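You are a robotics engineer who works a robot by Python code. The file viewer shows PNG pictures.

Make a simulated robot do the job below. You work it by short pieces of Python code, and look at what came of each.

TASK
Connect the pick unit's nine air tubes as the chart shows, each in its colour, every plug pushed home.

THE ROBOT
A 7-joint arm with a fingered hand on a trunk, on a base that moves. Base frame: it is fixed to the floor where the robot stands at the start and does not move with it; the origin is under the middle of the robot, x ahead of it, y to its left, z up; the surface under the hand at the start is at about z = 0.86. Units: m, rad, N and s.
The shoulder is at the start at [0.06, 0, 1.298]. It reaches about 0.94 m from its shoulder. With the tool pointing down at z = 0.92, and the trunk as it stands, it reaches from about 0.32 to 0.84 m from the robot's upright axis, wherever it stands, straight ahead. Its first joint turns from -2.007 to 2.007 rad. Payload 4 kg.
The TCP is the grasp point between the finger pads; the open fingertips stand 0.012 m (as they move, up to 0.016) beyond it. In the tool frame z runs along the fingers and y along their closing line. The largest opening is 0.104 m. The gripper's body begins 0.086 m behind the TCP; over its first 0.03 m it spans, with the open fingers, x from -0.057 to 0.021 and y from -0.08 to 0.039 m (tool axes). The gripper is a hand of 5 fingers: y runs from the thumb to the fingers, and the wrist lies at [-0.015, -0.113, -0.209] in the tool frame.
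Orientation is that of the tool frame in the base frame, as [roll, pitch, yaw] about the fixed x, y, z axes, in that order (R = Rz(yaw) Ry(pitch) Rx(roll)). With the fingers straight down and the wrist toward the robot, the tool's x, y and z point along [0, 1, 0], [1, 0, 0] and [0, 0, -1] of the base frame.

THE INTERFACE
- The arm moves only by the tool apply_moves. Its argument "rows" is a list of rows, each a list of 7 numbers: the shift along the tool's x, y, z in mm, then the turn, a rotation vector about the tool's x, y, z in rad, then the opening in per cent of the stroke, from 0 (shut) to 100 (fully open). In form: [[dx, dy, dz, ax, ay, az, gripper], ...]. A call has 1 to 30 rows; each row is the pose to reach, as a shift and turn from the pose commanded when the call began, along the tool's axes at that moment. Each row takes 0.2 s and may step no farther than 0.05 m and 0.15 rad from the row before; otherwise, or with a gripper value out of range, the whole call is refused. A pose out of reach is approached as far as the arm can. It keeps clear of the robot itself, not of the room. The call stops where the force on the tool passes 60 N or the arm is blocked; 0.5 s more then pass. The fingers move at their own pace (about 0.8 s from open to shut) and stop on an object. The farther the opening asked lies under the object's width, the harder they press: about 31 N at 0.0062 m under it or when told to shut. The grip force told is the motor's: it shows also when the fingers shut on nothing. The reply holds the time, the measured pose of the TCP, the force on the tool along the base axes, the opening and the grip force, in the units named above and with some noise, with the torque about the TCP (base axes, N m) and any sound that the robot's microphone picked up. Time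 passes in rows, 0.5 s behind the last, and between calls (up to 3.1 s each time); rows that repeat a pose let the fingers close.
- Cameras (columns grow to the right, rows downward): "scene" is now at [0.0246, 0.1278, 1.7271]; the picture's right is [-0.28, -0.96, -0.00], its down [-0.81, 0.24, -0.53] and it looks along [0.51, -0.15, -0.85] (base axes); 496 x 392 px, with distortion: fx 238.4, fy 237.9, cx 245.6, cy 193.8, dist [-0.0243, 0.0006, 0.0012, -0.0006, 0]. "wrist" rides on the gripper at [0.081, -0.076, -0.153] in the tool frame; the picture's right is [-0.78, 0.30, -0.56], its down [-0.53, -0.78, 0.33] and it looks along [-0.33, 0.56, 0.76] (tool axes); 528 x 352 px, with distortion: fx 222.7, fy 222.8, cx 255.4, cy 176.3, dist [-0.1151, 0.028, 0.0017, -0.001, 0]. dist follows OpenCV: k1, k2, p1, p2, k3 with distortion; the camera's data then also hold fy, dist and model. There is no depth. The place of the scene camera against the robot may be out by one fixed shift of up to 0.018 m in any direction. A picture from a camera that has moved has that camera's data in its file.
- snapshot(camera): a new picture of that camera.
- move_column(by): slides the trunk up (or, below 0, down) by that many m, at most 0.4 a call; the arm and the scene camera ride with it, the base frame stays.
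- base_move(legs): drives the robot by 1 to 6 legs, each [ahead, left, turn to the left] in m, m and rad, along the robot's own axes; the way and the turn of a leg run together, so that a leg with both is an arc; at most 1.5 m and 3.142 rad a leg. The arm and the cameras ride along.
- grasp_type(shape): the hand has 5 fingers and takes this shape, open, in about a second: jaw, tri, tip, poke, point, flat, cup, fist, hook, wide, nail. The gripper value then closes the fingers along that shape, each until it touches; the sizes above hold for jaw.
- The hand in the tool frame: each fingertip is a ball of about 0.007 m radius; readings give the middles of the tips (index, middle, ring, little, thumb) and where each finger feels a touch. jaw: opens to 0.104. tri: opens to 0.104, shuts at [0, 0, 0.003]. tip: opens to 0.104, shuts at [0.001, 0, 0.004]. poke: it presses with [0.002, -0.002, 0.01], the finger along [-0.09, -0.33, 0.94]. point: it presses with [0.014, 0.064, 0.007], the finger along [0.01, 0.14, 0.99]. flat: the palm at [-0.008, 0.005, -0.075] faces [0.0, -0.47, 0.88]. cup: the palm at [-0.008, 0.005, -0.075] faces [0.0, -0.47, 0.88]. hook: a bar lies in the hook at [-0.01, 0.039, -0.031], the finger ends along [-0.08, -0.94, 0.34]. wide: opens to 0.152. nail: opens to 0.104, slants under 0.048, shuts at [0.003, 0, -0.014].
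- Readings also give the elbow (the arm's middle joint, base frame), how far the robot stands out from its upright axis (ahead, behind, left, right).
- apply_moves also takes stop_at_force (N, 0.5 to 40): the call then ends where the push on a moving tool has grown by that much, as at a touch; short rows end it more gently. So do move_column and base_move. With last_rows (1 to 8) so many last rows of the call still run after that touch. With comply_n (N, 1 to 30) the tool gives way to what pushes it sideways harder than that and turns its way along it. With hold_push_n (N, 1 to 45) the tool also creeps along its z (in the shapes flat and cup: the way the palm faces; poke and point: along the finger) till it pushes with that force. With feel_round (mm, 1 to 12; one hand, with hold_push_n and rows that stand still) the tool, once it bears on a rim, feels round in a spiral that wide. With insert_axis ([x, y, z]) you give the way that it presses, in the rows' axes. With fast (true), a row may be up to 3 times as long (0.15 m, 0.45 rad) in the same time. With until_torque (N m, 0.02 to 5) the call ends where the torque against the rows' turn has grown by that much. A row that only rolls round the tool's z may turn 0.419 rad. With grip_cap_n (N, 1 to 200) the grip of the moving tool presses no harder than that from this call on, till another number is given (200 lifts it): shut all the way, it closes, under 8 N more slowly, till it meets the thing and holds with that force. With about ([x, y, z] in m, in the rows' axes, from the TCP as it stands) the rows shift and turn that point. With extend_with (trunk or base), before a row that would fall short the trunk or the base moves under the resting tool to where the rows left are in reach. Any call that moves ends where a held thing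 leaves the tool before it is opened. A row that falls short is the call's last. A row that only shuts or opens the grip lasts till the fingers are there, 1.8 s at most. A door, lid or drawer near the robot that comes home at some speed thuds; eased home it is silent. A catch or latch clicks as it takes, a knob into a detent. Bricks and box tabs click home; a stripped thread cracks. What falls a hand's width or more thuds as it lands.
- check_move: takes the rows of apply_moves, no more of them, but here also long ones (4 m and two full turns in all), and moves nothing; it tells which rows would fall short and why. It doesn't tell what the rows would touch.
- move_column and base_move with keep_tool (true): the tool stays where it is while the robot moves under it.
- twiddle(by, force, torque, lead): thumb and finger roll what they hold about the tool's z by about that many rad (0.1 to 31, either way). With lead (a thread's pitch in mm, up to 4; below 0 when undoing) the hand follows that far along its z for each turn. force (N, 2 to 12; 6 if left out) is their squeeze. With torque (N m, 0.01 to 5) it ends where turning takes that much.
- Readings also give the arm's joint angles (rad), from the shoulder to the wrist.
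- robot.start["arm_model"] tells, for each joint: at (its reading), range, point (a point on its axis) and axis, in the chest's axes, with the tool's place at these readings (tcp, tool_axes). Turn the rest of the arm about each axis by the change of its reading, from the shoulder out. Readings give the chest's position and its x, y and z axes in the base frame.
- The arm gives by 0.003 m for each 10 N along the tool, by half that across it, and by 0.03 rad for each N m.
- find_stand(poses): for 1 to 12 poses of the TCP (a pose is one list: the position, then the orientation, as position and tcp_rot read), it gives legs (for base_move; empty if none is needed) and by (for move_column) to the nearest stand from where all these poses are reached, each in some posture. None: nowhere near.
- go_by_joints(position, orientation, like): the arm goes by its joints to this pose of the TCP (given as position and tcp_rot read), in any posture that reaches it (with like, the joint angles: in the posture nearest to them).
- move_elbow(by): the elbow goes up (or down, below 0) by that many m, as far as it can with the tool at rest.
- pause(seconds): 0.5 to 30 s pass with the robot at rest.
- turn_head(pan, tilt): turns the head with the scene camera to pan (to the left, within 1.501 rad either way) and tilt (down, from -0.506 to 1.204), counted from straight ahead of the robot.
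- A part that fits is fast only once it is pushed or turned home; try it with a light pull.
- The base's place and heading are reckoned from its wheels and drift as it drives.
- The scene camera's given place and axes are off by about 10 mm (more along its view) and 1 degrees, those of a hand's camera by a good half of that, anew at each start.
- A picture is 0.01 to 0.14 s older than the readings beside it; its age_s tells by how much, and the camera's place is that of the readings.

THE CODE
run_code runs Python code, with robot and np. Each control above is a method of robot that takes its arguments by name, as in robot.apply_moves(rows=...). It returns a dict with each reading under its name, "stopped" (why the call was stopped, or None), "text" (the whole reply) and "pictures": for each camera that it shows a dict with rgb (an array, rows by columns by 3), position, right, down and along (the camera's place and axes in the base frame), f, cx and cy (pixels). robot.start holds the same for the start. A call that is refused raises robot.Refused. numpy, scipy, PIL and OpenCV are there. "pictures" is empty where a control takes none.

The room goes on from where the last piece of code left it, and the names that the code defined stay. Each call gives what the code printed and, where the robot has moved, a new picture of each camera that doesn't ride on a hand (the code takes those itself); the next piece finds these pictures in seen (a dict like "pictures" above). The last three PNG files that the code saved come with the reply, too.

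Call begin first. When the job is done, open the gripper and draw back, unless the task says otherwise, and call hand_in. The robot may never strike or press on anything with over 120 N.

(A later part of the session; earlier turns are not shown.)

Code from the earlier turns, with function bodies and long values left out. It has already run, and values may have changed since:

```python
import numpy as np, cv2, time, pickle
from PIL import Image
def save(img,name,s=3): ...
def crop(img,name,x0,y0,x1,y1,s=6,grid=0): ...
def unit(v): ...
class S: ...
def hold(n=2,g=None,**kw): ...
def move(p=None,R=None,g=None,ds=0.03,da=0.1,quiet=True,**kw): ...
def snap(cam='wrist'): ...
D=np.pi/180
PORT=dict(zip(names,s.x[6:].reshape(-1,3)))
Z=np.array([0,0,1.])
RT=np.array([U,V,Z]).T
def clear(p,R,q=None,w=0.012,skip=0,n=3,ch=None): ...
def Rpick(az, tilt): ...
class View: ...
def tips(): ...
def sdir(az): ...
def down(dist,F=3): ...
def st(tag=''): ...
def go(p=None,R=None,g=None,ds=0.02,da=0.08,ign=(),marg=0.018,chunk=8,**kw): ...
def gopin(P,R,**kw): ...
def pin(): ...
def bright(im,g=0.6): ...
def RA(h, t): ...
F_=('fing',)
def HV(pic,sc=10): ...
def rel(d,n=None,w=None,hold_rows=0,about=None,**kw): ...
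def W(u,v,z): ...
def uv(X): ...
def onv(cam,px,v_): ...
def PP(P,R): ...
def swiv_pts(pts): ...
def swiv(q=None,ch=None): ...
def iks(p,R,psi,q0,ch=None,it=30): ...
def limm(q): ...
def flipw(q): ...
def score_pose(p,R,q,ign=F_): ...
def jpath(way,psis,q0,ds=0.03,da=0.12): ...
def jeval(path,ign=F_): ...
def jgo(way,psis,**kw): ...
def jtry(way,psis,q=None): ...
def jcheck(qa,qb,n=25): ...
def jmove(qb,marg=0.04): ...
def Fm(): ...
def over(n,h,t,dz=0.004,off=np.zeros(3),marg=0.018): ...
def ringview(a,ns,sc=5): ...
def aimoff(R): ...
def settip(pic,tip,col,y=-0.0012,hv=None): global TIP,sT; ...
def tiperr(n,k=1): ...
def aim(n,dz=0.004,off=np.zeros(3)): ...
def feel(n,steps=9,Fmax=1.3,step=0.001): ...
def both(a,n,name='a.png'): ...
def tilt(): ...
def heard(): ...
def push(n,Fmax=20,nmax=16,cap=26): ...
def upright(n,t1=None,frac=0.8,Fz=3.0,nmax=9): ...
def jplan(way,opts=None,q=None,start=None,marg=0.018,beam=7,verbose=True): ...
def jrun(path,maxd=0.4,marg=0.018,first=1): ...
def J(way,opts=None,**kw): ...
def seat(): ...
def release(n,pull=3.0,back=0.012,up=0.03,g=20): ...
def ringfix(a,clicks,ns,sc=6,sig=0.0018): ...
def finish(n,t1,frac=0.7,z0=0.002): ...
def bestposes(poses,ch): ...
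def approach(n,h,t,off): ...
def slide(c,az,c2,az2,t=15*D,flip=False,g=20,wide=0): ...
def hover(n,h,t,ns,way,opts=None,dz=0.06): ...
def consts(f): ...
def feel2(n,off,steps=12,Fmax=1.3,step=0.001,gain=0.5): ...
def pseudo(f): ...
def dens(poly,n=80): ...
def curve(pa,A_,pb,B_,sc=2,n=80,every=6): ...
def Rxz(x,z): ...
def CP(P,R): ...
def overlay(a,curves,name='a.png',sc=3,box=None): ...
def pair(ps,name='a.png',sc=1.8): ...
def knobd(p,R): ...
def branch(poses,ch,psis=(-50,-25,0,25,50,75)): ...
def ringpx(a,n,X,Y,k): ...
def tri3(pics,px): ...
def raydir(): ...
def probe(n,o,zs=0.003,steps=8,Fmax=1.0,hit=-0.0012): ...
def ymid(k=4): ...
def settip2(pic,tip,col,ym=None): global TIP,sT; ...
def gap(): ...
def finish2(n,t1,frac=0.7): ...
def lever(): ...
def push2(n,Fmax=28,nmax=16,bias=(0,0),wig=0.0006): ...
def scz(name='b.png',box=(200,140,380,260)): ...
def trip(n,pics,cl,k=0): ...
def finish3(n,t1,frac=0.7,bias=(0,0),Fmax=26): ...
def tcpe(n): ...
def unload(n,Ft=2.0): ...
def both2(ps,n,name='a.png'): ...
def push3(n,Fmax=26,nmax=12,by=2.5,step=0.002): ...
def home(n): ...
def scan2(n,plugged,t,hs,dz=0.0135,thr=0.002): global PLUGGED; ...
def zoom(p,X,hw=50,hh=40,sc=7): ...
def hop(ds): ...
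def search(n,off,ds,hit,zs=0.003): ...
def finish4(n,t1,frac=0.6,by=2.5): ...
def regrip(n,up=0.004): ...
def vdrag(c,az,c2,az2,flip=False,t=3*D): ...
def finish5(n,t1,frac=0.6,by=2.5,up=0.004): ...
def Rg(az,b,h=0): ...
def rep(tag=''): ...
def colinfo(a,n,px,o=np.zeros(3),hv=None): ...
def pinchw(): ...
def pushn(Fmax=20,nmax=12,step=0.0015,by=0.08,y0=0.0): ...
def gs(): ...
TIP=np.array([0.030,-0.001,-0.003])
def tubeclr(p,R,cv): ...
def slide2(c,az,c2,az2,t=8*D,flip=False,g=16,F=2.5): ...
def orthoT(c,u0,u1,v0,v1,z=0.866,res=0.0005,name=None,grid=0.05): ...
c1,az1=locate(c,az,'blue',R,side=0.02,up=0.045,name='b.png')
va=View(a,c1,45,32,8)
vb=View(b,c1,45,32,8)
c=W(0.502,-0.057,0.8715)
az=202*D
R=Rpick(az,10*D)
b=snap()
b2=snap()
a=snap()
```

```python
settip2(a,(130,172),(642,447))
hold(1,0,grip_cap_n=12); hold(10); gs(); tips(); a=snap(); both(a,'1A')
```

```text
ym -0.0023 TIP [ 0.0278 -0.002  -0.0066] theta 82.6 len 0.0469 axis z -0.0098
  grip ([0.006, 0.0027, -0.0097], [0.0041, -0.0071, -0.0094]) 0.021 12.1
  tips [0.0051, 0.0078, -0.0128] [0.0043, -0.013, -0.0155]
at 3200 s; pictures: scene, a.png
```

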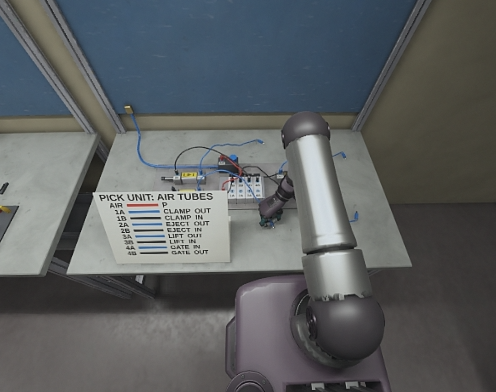

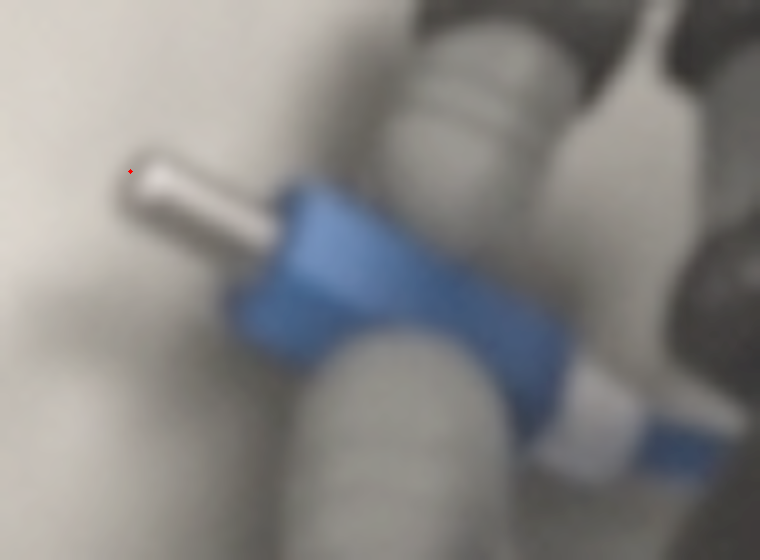

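```python
R=Rpick(202*D,19*D)
gopin(pin()-Z*0.004,R,ign=F_,da=0.03,marg=0.012); down(0.012,2.0); hold(4,0,grip_cap_n=8,hold_push_n=3); st('pressed'); print(uv(pin()))
move(S.p+Z*0.012,ds=0.004); hold(4); gs()
hold(1,0,grip_cap_n=22); hold(6); gs(); tips(); a=snap(); both(a,'1A')
```

```text
down: z 0.8602 stopped [[0.0048, 0.0029, -0.0084], None, None, None, [0.0051, -0.0087, -0.0079]]
pressed uv [ 0.5006 -0.0562  0.86  ] F [-0.06, -0.02, 1.74] w 0.003 gf 8.4 touch [[0.0039, 0.0025, -0.0092], None, None, None, [0.0044, -0.0089, -0.0085]] stop None
[ 0.5028 -0.0554  0.8746]
  grip ([0.0038, 0.0023, -0.0095], [0.0048, -0.0089, -0.009]) 0.021 8.7
  grip ([0.0002, 0.0034, -0.0077], [0.0001, -0.0093, -0.0091]) 0.0198 21.8
  tips [0.0039, 0.0071, -0.0121] [0.002, -0.0125, -0.0142]
at 3209 s; pictures: scene, a.png
```

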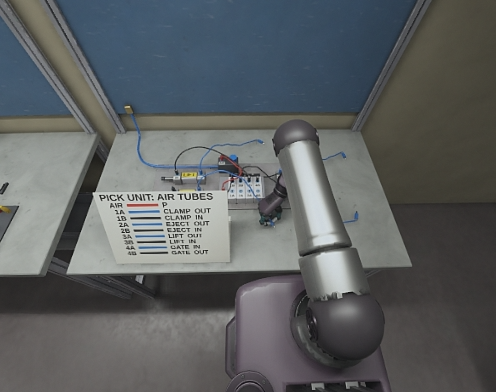

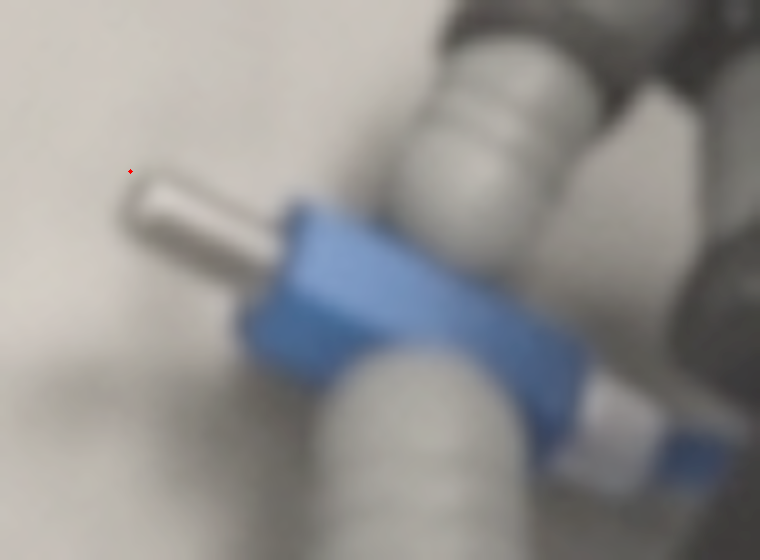

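```python
hold(1,0,grip_cap_n=10)
c=W(0.508,-0.022,0.866); R=Rpick(205*D,14*D); print(clear(*PP(c,R),n=5,w=0.021))
gopin(c+Z*0.018,R,ign=F_,ds=0.008,marg=0.012); down(0.015,2.0); hold(5,20); hold(2); b=snap()
down(0.008,2.5); hold(2); st(); a=snap(); both2([b,a],'1A')
```

```text
[(-0.0017, 'table', 'h11'), (0.013, 'plate', 'h37'), (0.0261, 'manif', 'h44'), (0.0364, 'plugGO', 'h55'), (0.0403, 'gate', 'h54')]
down: z 0.8579 stopped [[0.0022, 0.0025, -0.0091], None, None, None, [0.0023, -0.0091, -0.0091]]
down: z 0.8535 stopped None
 uv [ 0.5063 -0.0227  0.8542] F [0.21, 0.4, 0.6] w 0.0198 gf 0.0 touch [[-0.0009, 0.0143, -0.0066], None, None, None, None] stop None
at 3218 s; pictures: scene, a.png
```

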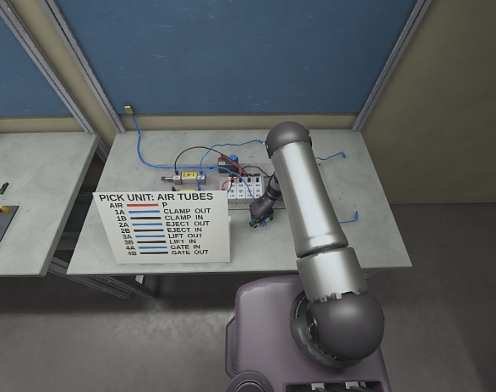

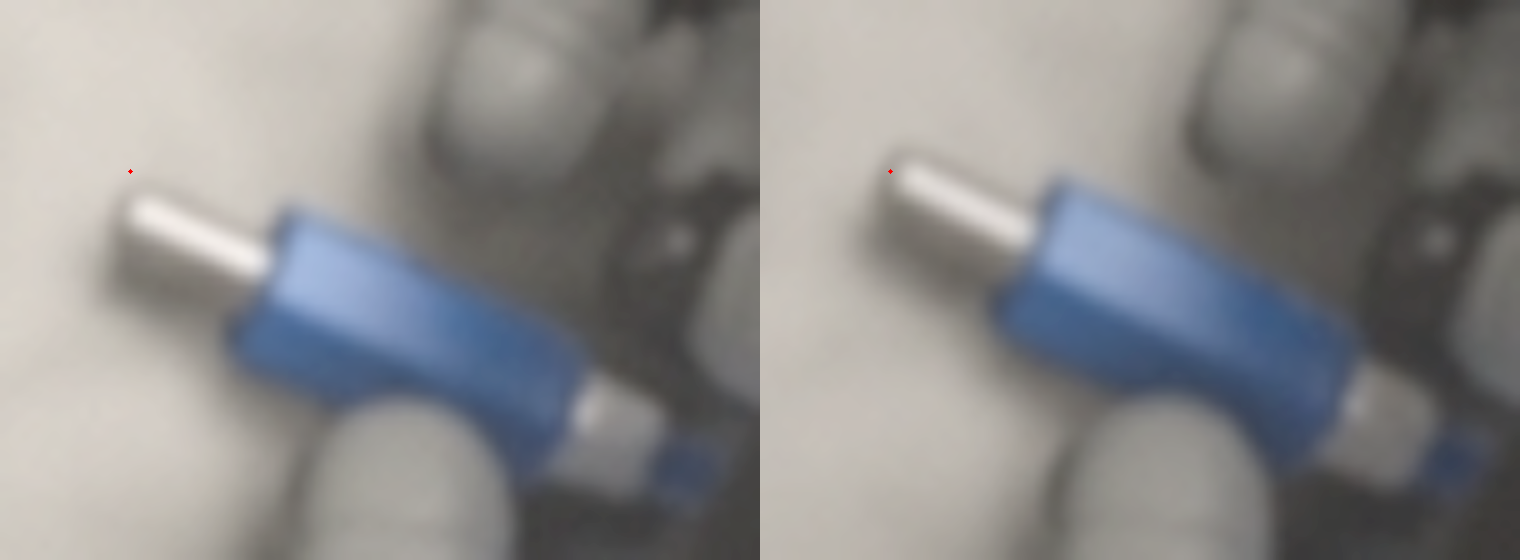

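```python
rel(Z*0.002-sdir(205*D)*0.003,n=2,hold_rows=2); down(0.008,3); hold(3,hold_push_n=3)
hold(6,0,grip_cap_n=5,hold_push_n=3); st('shut')
hold(1,0,grip_cap_n=8); move(S.p+Z*0.012,ds=0.004); hold(6); st('up'); seat(); gs()
hold(1,0,grip_cap_n=22); gopin(pin()+Z*0.04,S.R,ign=F_,ds=0.012,marg=0.012); hold(8); gs(); tips()
a=snap(); both(a,'1A'); save(a['rgb'],'b.png',2)
```

```text
down: z 0.8546 stopped [None, None, None, None, [-0.0019, -0.0213, -0.0077]]
shut uv [ 0.5094 -0.0221  0.8527] F [0.58, -0.66, 3.24] w 0.0091 gf 4.9 touch [[0.0027, 0.0063, -0.0115], None, None, None, [0.001, -0.0092, -0.0131]] stop None
up uv [ 0.5097 -0.0225  0.8631] F [-0.16, 0.06, -0.46] w 0.0077 gf 3.4 touch [[0.004, 0.0067, -0.0119], None, None, None, [0.001, -0.0075, -0.0125]] stop None
seated uv [ 0.5097 -0.0225  0.8631] F [0.07, 0.04, -0.05] w 0.0074 gf 7.1 touch [[0.0045, 0.0057, -0.0118], None, None, None, [0.0007, -0.0085, -0.0136]] stop None
  grip ([0.0046, 0.004, -0.0123], [0.0008, -0.008, -0.0133]) 0.0244 7.0
  grip ([0.0048, 0.0054, -0.0116], [0.0033, -0.0078, -0.0123]) 0.0222 10.3
  tips [0.0049, 0.0088, -0.0126] [0.0035, -0.0133, -0.0144]
at 3232 s; pictures: scene, a.png, b.png
```

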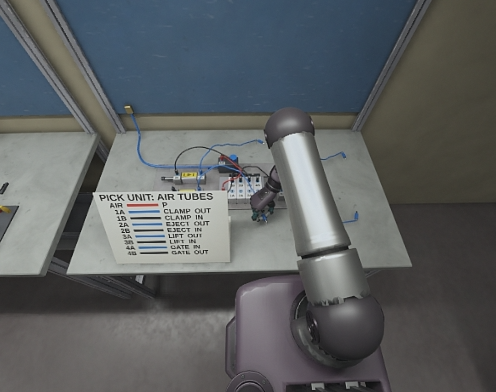

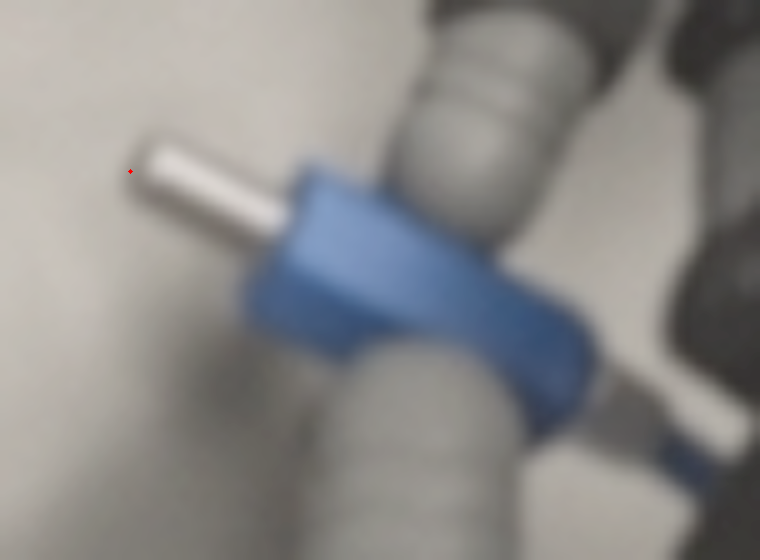

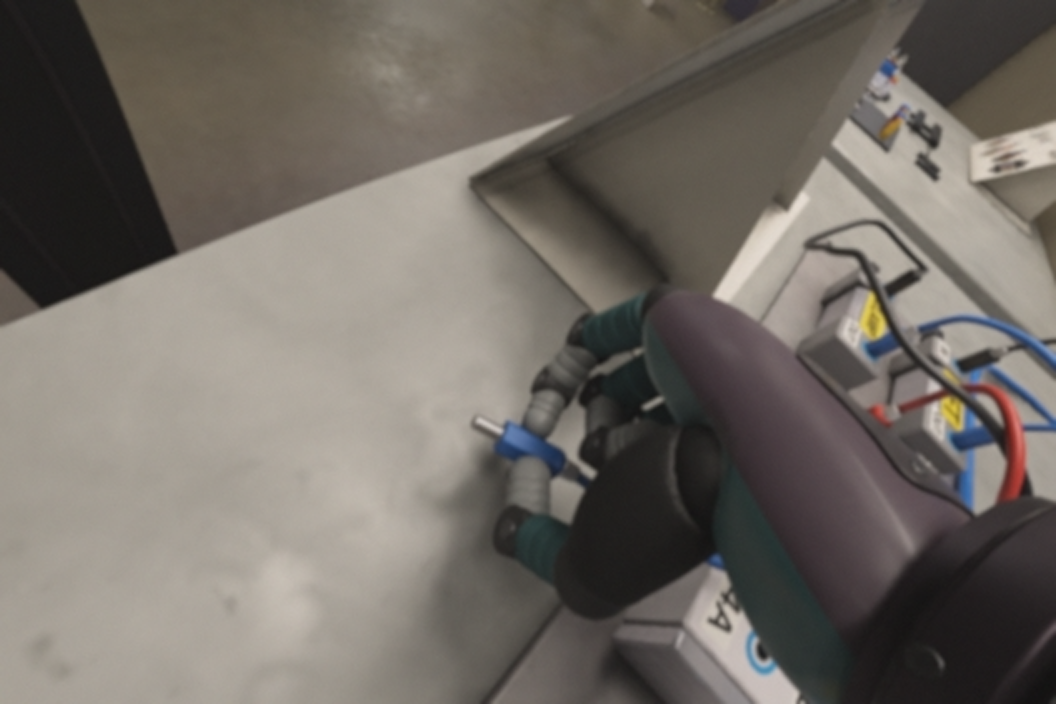

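```python
settip2(a,(138,155),(662,432)); n='1A'
way=[PP(W(0.50,-0.04,1.02),RA(25*D,15*D)),PP(W(0.52,-0.02,1.19),RA(28*D,40*D))]
for p,R in way: print(np.linalg.norm(p-(PORT['CO']+Z*0.036)).round(3))
J(way,[(-15,0),(-10,0,10)]); hold(3); gs(); b=snap(); s0=robot.snapshot(camera='scene')['pictures']['scene']
J([PP(W(0.54,0.02,1.07),RA(30*D,52*D))],[(0,10,20)]); hold(3); gs(); a=snap()
pair([b,a]); crop(s0['rgb'],'c.png',170,100,330,230,s=5); scz(box=(170,110,330,240))
```

```text
ym -0.0022 TIP [ 0.0289 -0.0019 -0.0097] theta 81.5 len 0.0467 axis z -0.0136
0.308
0.357
plan psi [-17.   0.   0.] clr (0.0991, 'chart', 'h6', 7) lim 0.59 q1 [ 0.21  0.47  0.    2.06 -1.99 -1.04 -0.23]
  grip ([0.0052, 0.005, -0.0122], [0.0017, -0.008, -0.0132]) 0.0228 9.8
plan psi [ 0. 20.] clr (0.0573, 'chart', 'h6', 3) lim 0.59 q1 [ 0.5   0.96  0.41  2.01 -1.79 -0.75 -0.82]
  grip ([0.0036, 0.0041, -0.0096], [0.0031, -0.0074, -0.01]) 0.0215 9.9
at 3245 s; pictures: scene, a.png, c.png, b.png
```

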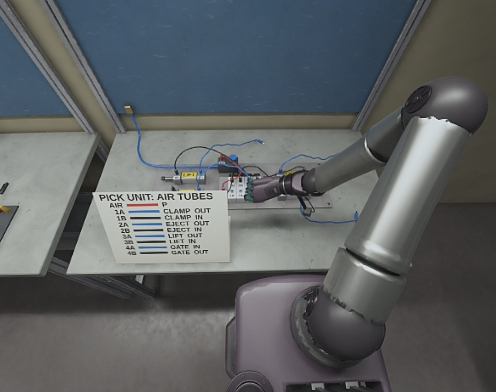

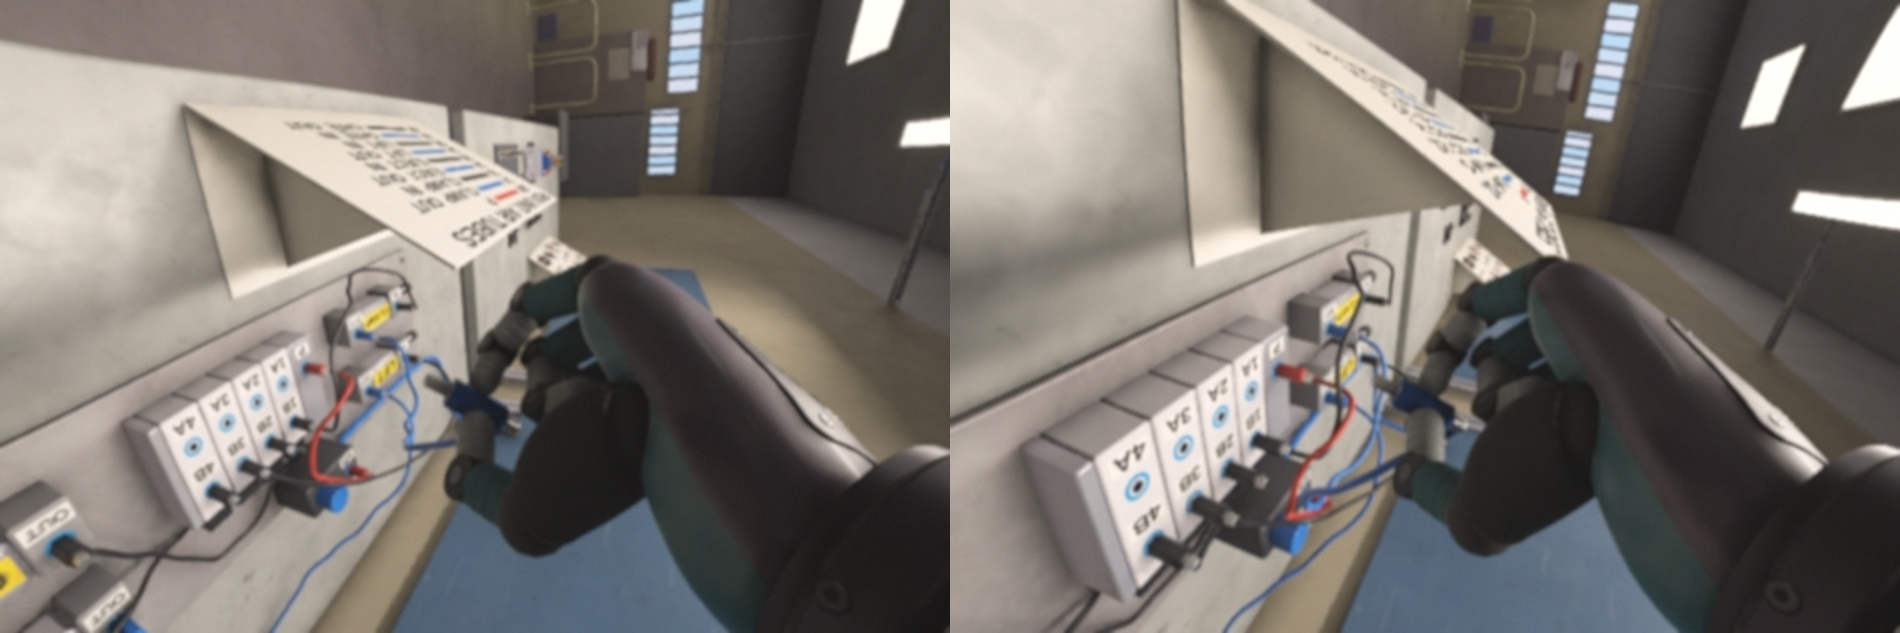

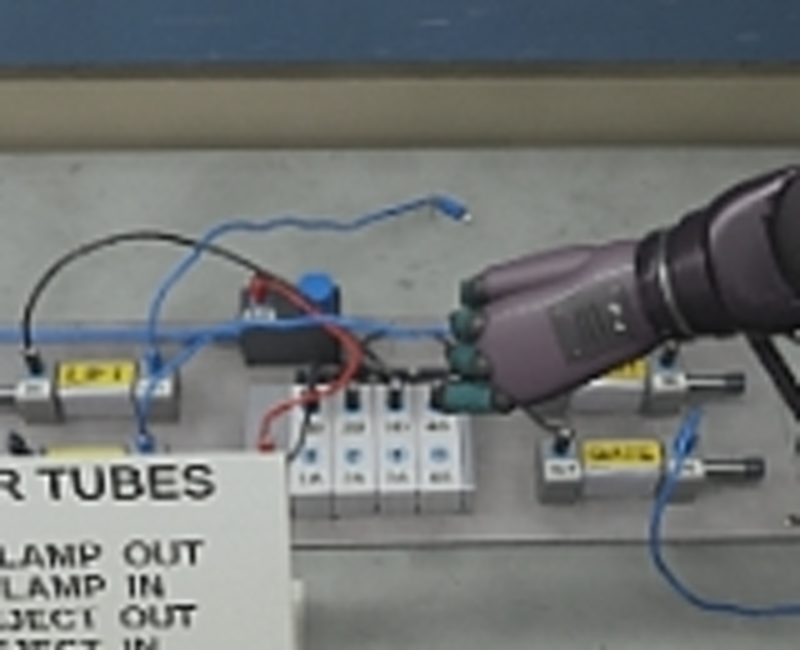

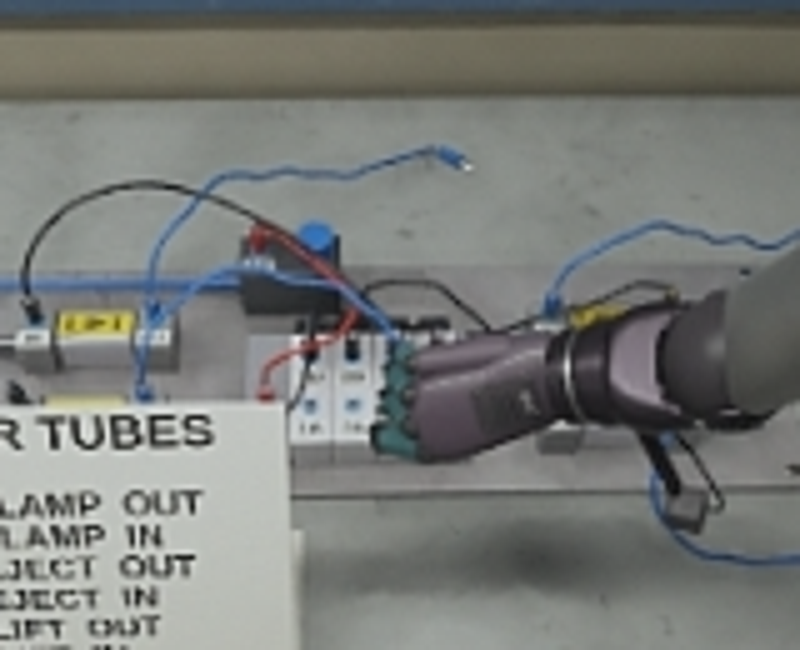

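```python
v1=a
J([PP(W(0.60,0.05,1.09),RA(33*D,50*D))],[(10,20)]); hold(4); v0=snap(); gs()
Image.fromarray(bright(HV(v0).im)).save('b.png')
R=RA(33*D,72*D); hh=unit(R[:,2]*[1,1,0]); yh=unit(R[:,1]*[1,1,0])
def tippose(n,R,d): return (PORT[n]+d-R@TIP,R)
J([tippose(n,R,-hh*0.04-yh*0.035+Z*0.09),tippose(n,R,-hh*0.03-yh*0.03+Z*0.04)],[(10,20),(10,20)]); hold(5); gs(); a=snap(); print(clear(S.p,S.R,S.q,n=3))
Image.fromarray(np.hstack([ringview(p,[n],6) for p in (v0,v1,a)])).save('c.png'); both2([v0,a],n,'b.png'); pair([v0,a])
```

```text
plan psi [19. 10.] clr (0.0555, 'chart', 'h6', 0) lim 0.74 q1 [ 0.22  0.91  0.22  1.81 -1.81 -0.89 -0.56]
  grip ([0.0042, 0.0033, -0.0102], [0.0032, -0.0083, -0.0098]) 0.0215 10.4
plan psi [10. 20. 20.] clr (0.0664, 'chart', 'h27', 0) lim 0.86 q1 [ 0.32  1.4   0.3   1.57 -1.63 -1.03 -1.18]
  grip ([0.0026, 0.0043, -0.0094], [0.0031, -0.0082, -0.0114]) 0.0208 9.8
[(0.0393, 'plug3B', 'h14'), (0.0468, 'plug4B', 'h14'), (0.0488, 'plug2B', 'h12')]
at 3253 s; pictures: scene, c.png, b.png, a.png
```

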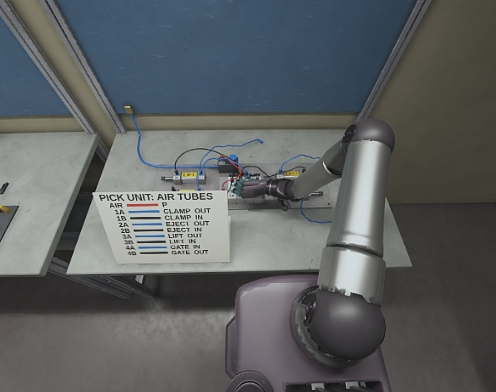

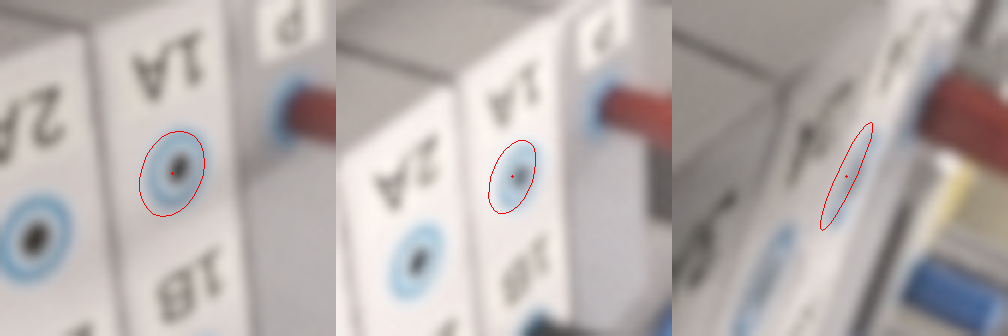

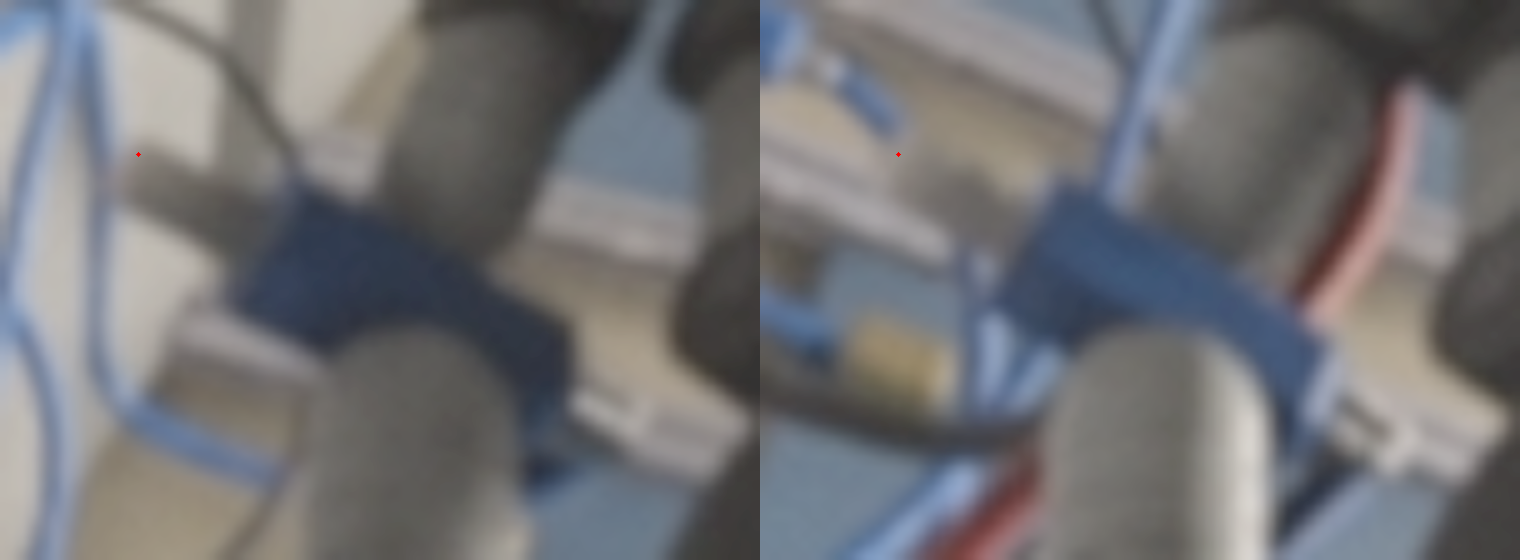

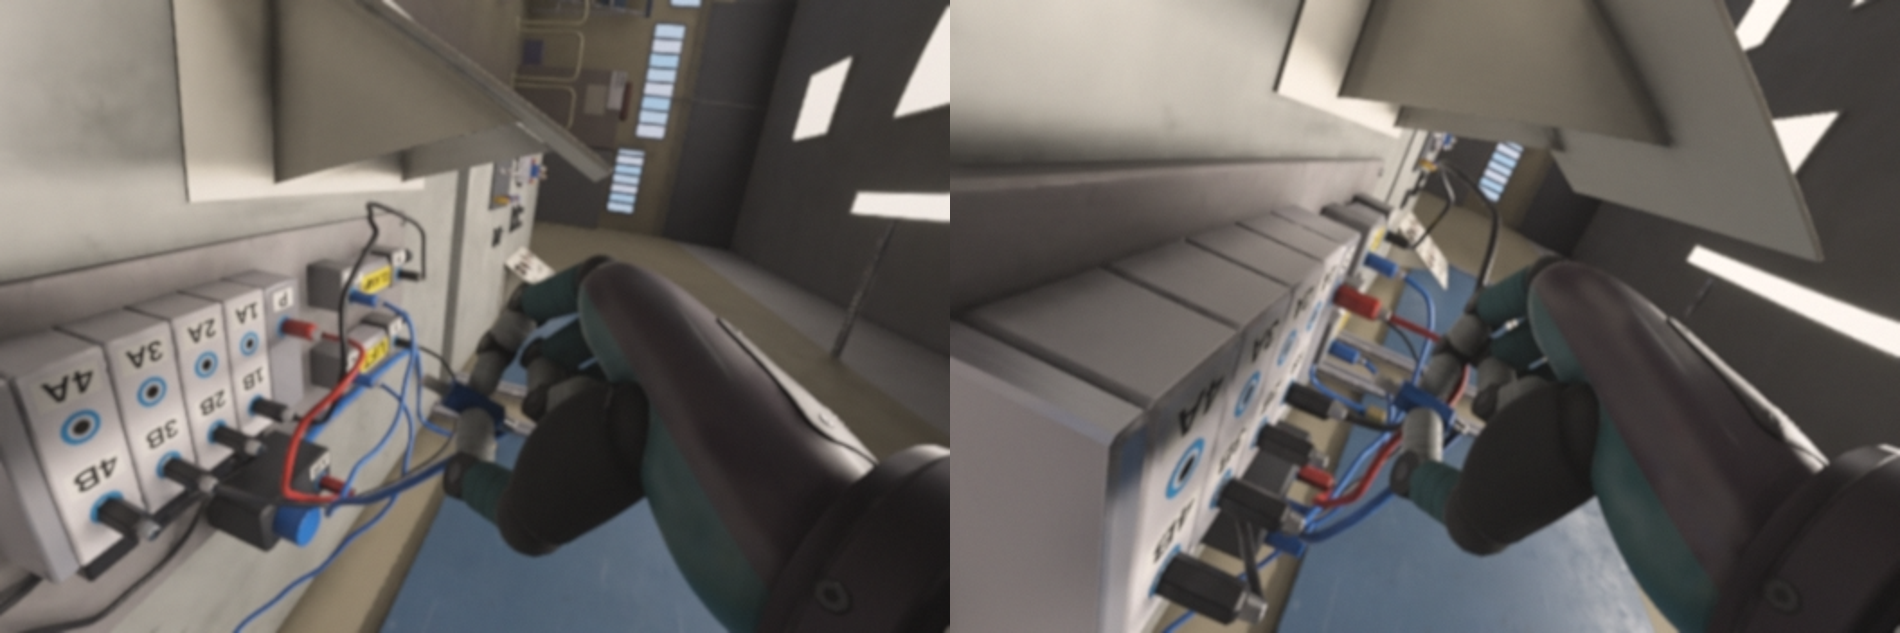

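```python
o3=trip(n,[v0,v1,a],[(179,169),(184,176),(181,178)])
settip2(v0,(122,168),(645,432))
R=RA(33*D,73*D); off=o3*[1,1,0]+raydir()*(-0.003); hit=o3[2]-0.0015
p,_=tippose(n,R,-hh*0.025-yh*0.022+Z*0.012); go(p,R,ds=0.008,ign=F_,marg=0.012); print(Fm(),clear(S.p,S.R,S.q,n=3))
p,_=tippose(n,R,off+Z*0.010); go(p,R,ds=0.004,ign=F_,marg=0.012,stop_at_force=4); hold(3); print(Fm(),clear(S.p,S.R,S.q,n=3)); gs()
a=snap(); both(a,n,'b.png'); save(a['rgb'],'a.png',2)
```

```text
1A off [-0.2  1.   0.9] [array([0.1, 0.5]), array([-0.2, -0.1]), array([ 0.3, -0.4])]
ym -0.0018 TIP [ 0.0281 -0.0015 -0.0055] theta 79.2 len 0.0464 axis z -0.0102
[ 0.8  0.9 -0.2] [(0.0277, 'plug3B', 'h14'), (0.0319, 'manif', 'h3'), (0.035, 'table', 'h58')]
[-0.1  -0.18  0.09] [(0.0122, 'plugP', 'h1'), (0.0205, 'plug2B', 'h14'), (0.0292, 'manif', 'h3')]
  grip ([0.0012, 0.0041, -0.0093], [0.0029, -0.0079, -0.0109]) 0.0226 10.0
at 3260 s; pictures: scene, b.png, a.png
```

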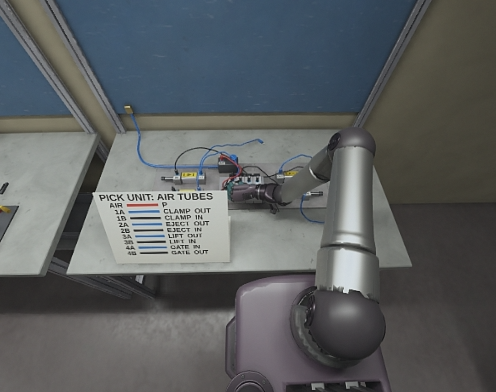

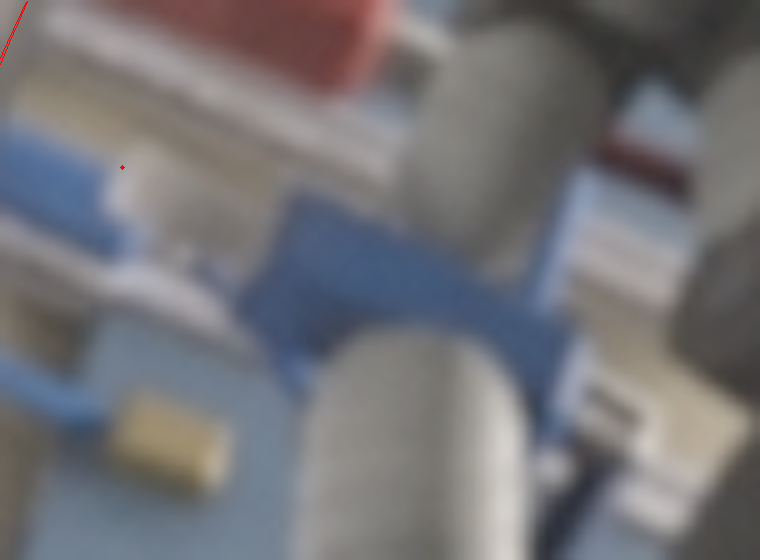

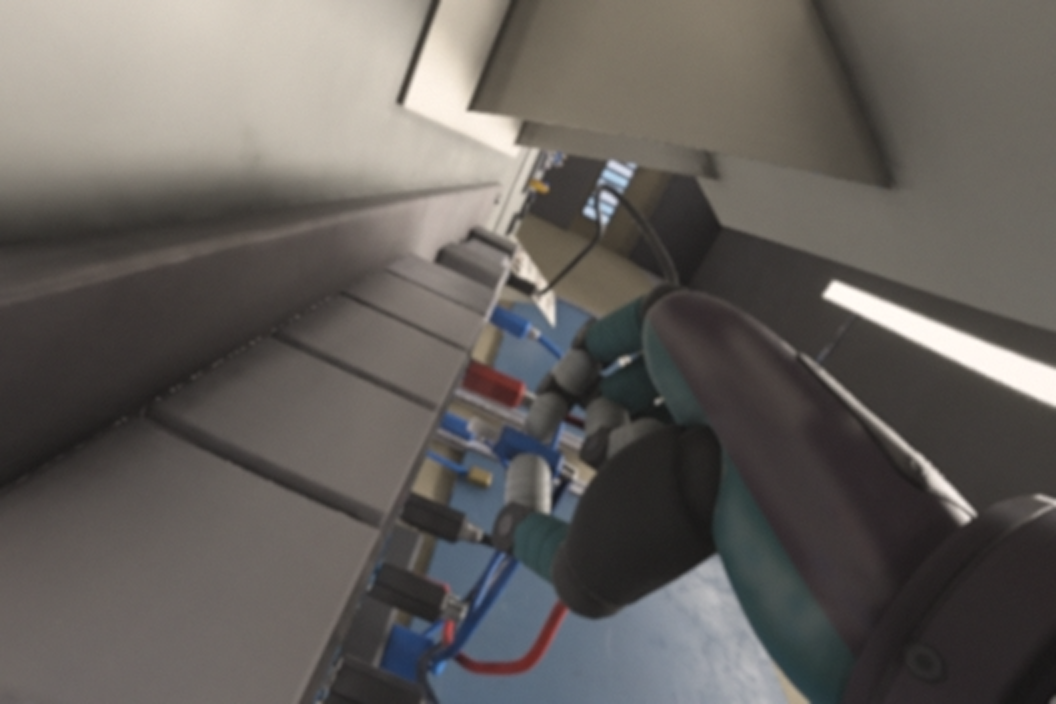

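```python
settip2(a,(122,174),(650,432))
off=o3*[1,1,0]+raydir()*(-0.003)
ok,a=probe(n,off,zs=0.005,steps=10,hit=hit); o=off
if not ok: ok,a,o=search(n,off,(-0.002,0.002,0.004),hit)
print(ok, tiperr(n)[0]@RT*1000, Fm(), gap(), pinchw()); both(a,n)
```

```text
ym -0.0017 TIP [ 0.0275 -0.0015 -0.0046] theta 77.5 len 0.0463 axis z -0.01
aim err [ 0.4  0.1 -1. ] F0 [-0.11 -0.1  -0.31]
  feel cmd 4.0 [-0.3  1.3  3.8] F [-0.4  0.  -0.2] gf 10.1 w 0.0049
  feel cmd 3.0 [-1.2 -0.1  2.4] F [ 0.2 -0.1  0.2] gf 10.6 w 0.0049
  feel cmd 2.0 [ 0.1 -0.   1.9] F [-0.3 -0.2  0.8] gf 9.9 w 0.0049
  feel cmd 1.0 [-0.3 -1.1  0.7] F [-0.3  0.5  1.2] gf 9.6 w 0.004
try -0.002
aim err [0.5 0.8 1.6] F0 [ 0.36 -0.36  0.08]
  feel cmd 3.4 [ 1.3 -0.6  4.4] F [ 0.2  0.1 -0.2] gf 9.4 w 0.004
  feel cmd 2.4 [-0.4 -0.8  3.5] F [ 0.1 -0.4  0.2] gf 9.9 w 0.004
  feel cmd 1.4 [0.5 1.  3.1] F [ 0.  -0.3 -0.4] gf 9.7 w 0.004
  feel cmd 0.4 [ 0.4 -0.4  1.5] F [-0.2 -0.1 -0.2] gf 9.8 w 0.004
  feel cmd -0.6 [-0.9  0.1  0.6] F [-0.1  0.  -0.1] gf 9.7 w 0.004
  feel cmd -1.6 [ 0.1  1.1 -0.1] F [0.2 0.6 0.4] gf 9.7 w 0.0036
  feel cmd -2.6 [-0.7 -0.8 -1.4] F [-0.1  0.5  0.8] gf 9.9 w 0.0034
  feel cmd -3.6 [-1.5  0.8 -2.3] F [ 0.4 -0.9  1.4] gf 10.2 w 0.0031
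True [-4.3126 -2.4443 -2.2604] [ 0.42 -0.92  1.36] 0.021002142747824564 [-1.1 -1.  23.2]
at 3281 s; pictures: scene, a.png
```

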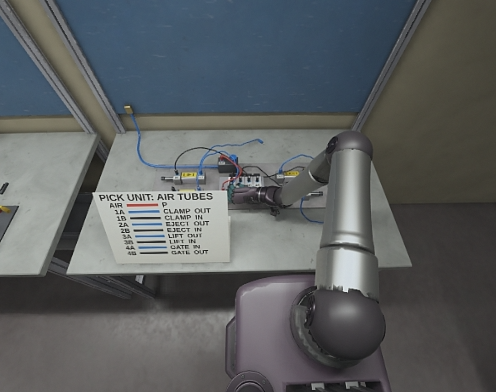

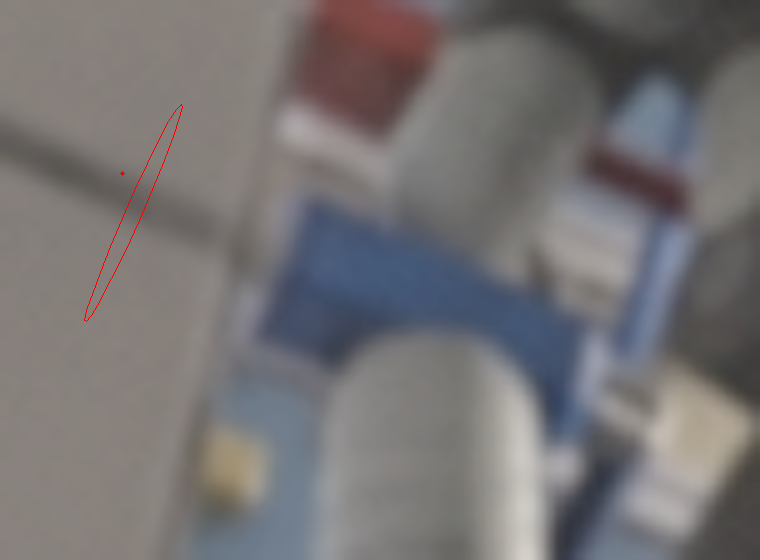

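```python
gs(); pushn(4,4,0.001,0); print(pinchw()); gs(); a=snap(); both(a,n)
```

```text
grip ([0.0006, 0.0033, -0.0085], [0.0009, -0.007, -0.0092]) 0.021 10.2
dn h 8.6 y 1.1 z 21.6 | Fh 0.3 Fy 0.2 Fz 2.4 [0.0032, 0.0091, -0.0126] [0.0013, -0.0117, -0.0148] 11.9 []
dn h 8.3 y -0.5 z 20.8 | Fh -0.7 Fy 0.3 Fz 3.3 [0.0039, 0.009, -0.0134] [0.0018, -0.0119, -0.015] 22.0 []
dn h 8.6 y -0.2 z 20.5 | Fh -0.7 Fy -0.5 Fz 4.5 [0.0039, 0.009, -0.0134] [-0.0001, -0.0115, -0.0145] 22.1 []
[ 0.6 -1.9 20.2]
  grip ([0.0019, 0.0054, -0.0062], [0.0015, -0.0069, -0.0087]) 0.0209 22.1
at 3284 s; pictures: scene, a.png
```

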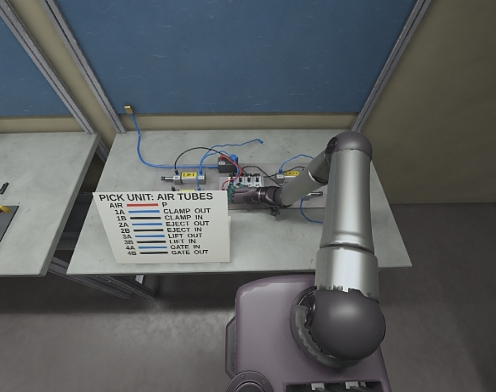

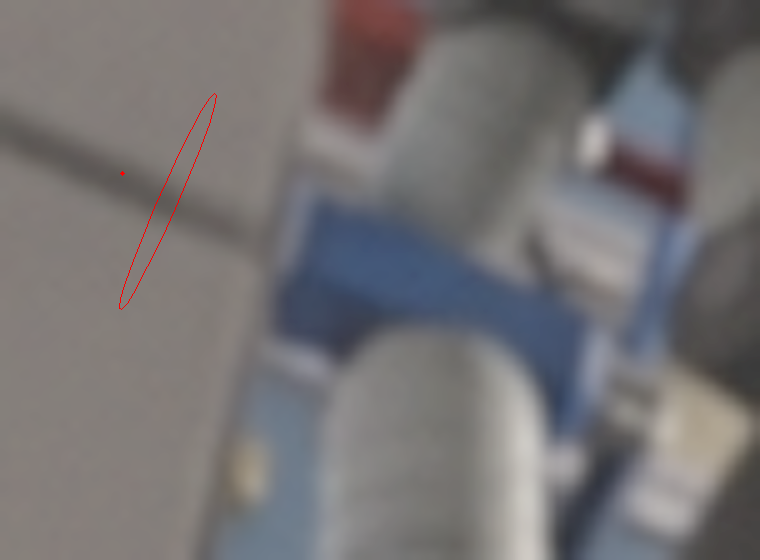

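```python
for px in [(660,425),(585,385),(300,272)]: colinfo(a,n,px,o3)
ok=pushn(11,6,by=0.12); print(pinchw()); gs(); a=snap(); both(a,n)
```

```text
height 42.1  lateral(left of ray) -1.4 ray az 57
height 35.2  lateral(left of ray) -0.8 ray az 57
height 10.8  lateral(left of ray) -1.6 ray az 57
dn h 8.3 y 2.1 z 20.2 | Fh 0.7 Fy -0.9 Fz 4.0 [0.0039, 0.009, -0.0134] [-0.0001, -0.0115, -0.0145] 21.9 []
dn h 7.9 y 1.8 z 17.7 | Fh -0.6 Fy 0.2 Fz 7.5 [0.0039, 0.009, -0.0134] [0.0011, -0.0108, -0.0152] 22.0 []
dn h 9.2 y 0.6 z 17.8 | Fh -0.7 Fy 0.9 Fz 10.7 [0.0039, 0.009, -0.0134] [-0.0005, -0.0114, -0.015] 21.9 []
dn h 9.4 y 0.8 z 17.4 | Fh -2.0 Fy 0.3 Fz 12.7 [0.0039, 0.009, -0.0134] [-0.0005, -0.0114, -0.015] 22.1 []
[ 0.2 -0.7 18.5]
  grip ([0.0022, 0.0052, -0.008], [-0.0008, -0.0064, -0.0101]) 0.0209 22.1
at 3287 s; pictures: scene, a.png
```

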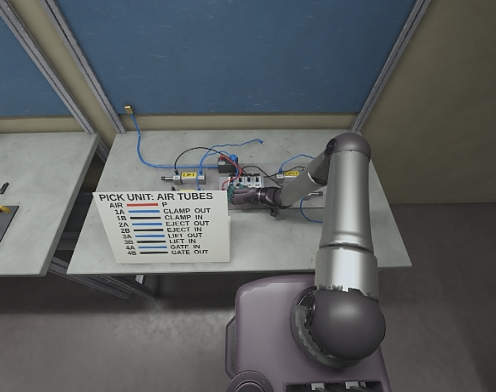

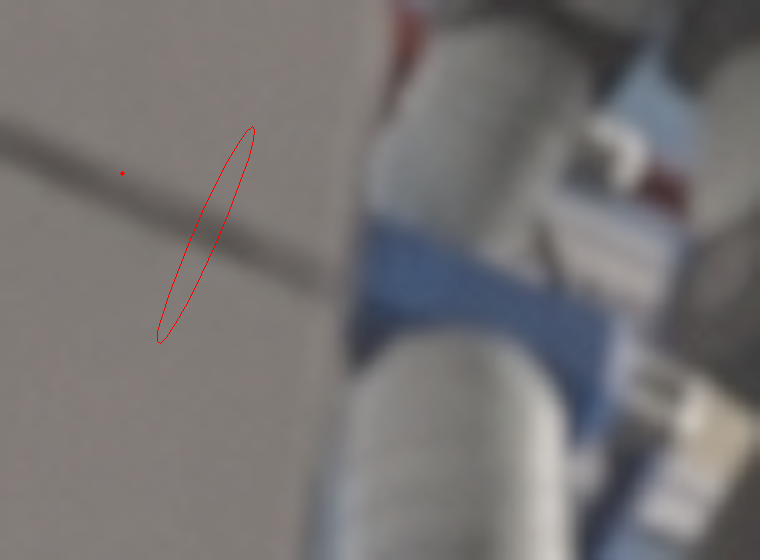

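```python
def regrip2(tgt,g=12):
    unload(n,2.0); hold(5,g); hold(2); rep('loose')
    e=tcpe(n); cur=np.array([(RT@e)@hh,(RT@e)@yh,e[2]]); d=(np.array(tgt)-cur)/1000
    rel(hh*d[0]+yh*d[1]+Z*d[2],n=3,hold_rows=3); rep('raised'); b=snap()
    hold(6,0,grip_cap_n=10); rep('10'); hold(3,0,grip_cap_n=30); hold(4); rep('30'); gs(); print(pinchw()); return b
b=regrip2([11.0,0.5,22.5]); a=snap(); both2([b,a],n)
```

```text
unl [ 7.1  5.6 17.6] [ 0.4 -0.1  6.4]
  unl [ 6.4  4.5 18.5] [0.1 0.3 1.5]
loose h 8.0 y 0.5 z 18.5 | Fh -0.3 Fy -0.4 Fz 0.2 [0.0029, 0.0143, -0.0134] [0.0038, -0.014, -0.0153] 0.1 []
raised h 10.8 y -0.3 z 21.4 | Fh 0.5 Fy 0.2 Fz -0.4 [0.0029, 0.0143, -0.0134] [0.0038, -0.014, -0.0153] 0.0 []
10 h 10.4 y -0.4 z 21.4 | Fh -0.7 Fy 0.1 Fz 0.4 [0.0043, 0.0115, -0.0135] [0.0031, -0.0118, -0.0159] 5.4 []
30 h 10.4 y -0.3 z 21.4 | Fh -1.1 Fy -0.3 Fz 0.3 [0.0043, 0.0115, -0.0135] [0.0031, -0.0118, -0.0159] 4.6 []
  grip ([0.0027, 0.0059, -0.0117], [0.0023, -0.0067, -0.0125]) 0.0235 4.6
[-2.3 -1.6 21.7]
at 3296 s; pictures: scene, a.png
```

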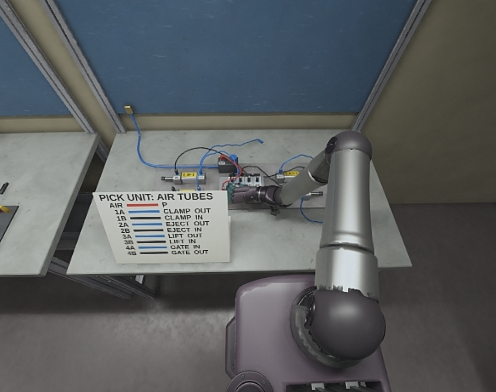

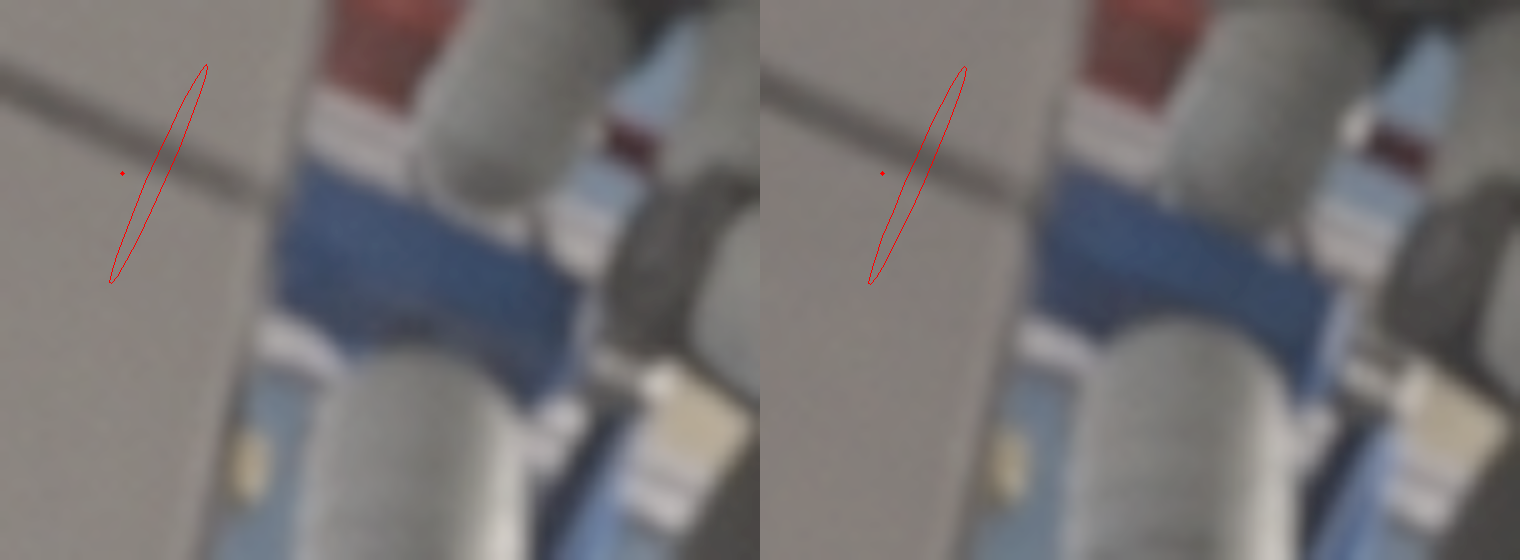

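```python
rel(hh*0.0012,n=1,hold_rows=4); rep(); print(pinchw())
ok=pushn(21,14,by=0.13); print(ok,pinchw(),clear(S.p,S.R,S.q,n=3)); gs(); b=snap(); both(b,n)
```

```text
h 10.9 y -0.5 z 21.6 | Fh -1.9 Fy 0.2 Fz -0.1 [0.0043, 0.0115, -0.0135] [0.0031, -0.0118, -0.0159] 5.0 []
[-1.3 -2.3 21.9]
dn h 11.8 y -0.2 z 20.9 | Fh -1.8 Fy -0.4 Fz 2.3 [0.0043, 0.0115, -0.0135] [0.0019, -0.0119, -0.0156] 5.5 []
dn h 10.8 y -1.0 z 20.3 | Fh -2.2 Fy 0.8 Fz 3.7 [0.0035, 0.011, -0.0139] [0.002, -0.0112, -0.0158] 10.6 []
dn h 10.4 y -0.7 z 20.0 | Fh -0.8 Fy -0.5 Fz 6.2 [0.0035, 0.011, -0.0139] [0.002, -0.0112, -0.0158] 18.4 []
dn h 10.8 y -0.7 z 19.0 | Fh -1.0 Fy -0.1 Fz 9.2 [0.0039, 0.0106, -0.0129] [0.0015, -0.0113, -0.0164] 28.7 []
dn h 10.9 y -0.7 z 18.5 | Fh -1.0 Fy 0.4 Fz 11.5 [0.0039, 0.0106, -0.0129] [0.0001, -0.0103, -0.0159] 29.8 []
dn h 11.5 y -0.6 z 17.2 | Fh -1.2 Fy 0.4 Fz 14.3 [0.0039, 0.0106, -0.0129] [0.0001, -0.0103, -0.0159] 30.2 []
dn h 10.4 y -0.4 z 17.2 | Fh -1.4 Fy 1.5 Fz 15.9 [0.0039, 0.0106, -0.0129] [-0.0005, -0.01, -0.0161] 29.9 []
dn h 10.1 y -0.4 z 16.7 | Fh -1.0 Fy 1.9 Fz 16.2 [0.0039, 0.0106, -0.0129] [-0.0005, -0.01, -0.0161] 29.8 []
dn h 9.6 y 0.1 z 15.2 | Fh -1.7 Fy 1.7 Fz 17.7 [0.0039, 0.0106, -0.0129] [-0.0014, -0.0102, -0.0161] 30.0 []
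dn h 8.1 y -1.1 z 10.0 | Fh -0.1 Fy 2.4 Fz 13.7 [0.0039, 0.0106, -0.0129] [-0.0014, -0.0102, -0.0161] 30.6 ['heard: snap']
True [-2.  -1.1 10.8] [(0.0024, 'manif', 'h3'), (0.0064, 'table', 'h58'), (0.0154, 'plugP', 'h1')]
  grip ([0.0015, 0.007, -0.0092], [0.0008, -0.0051, -0.0103]) 0.0217 30.6
at 3306 s; pictures: scene, a.png
```

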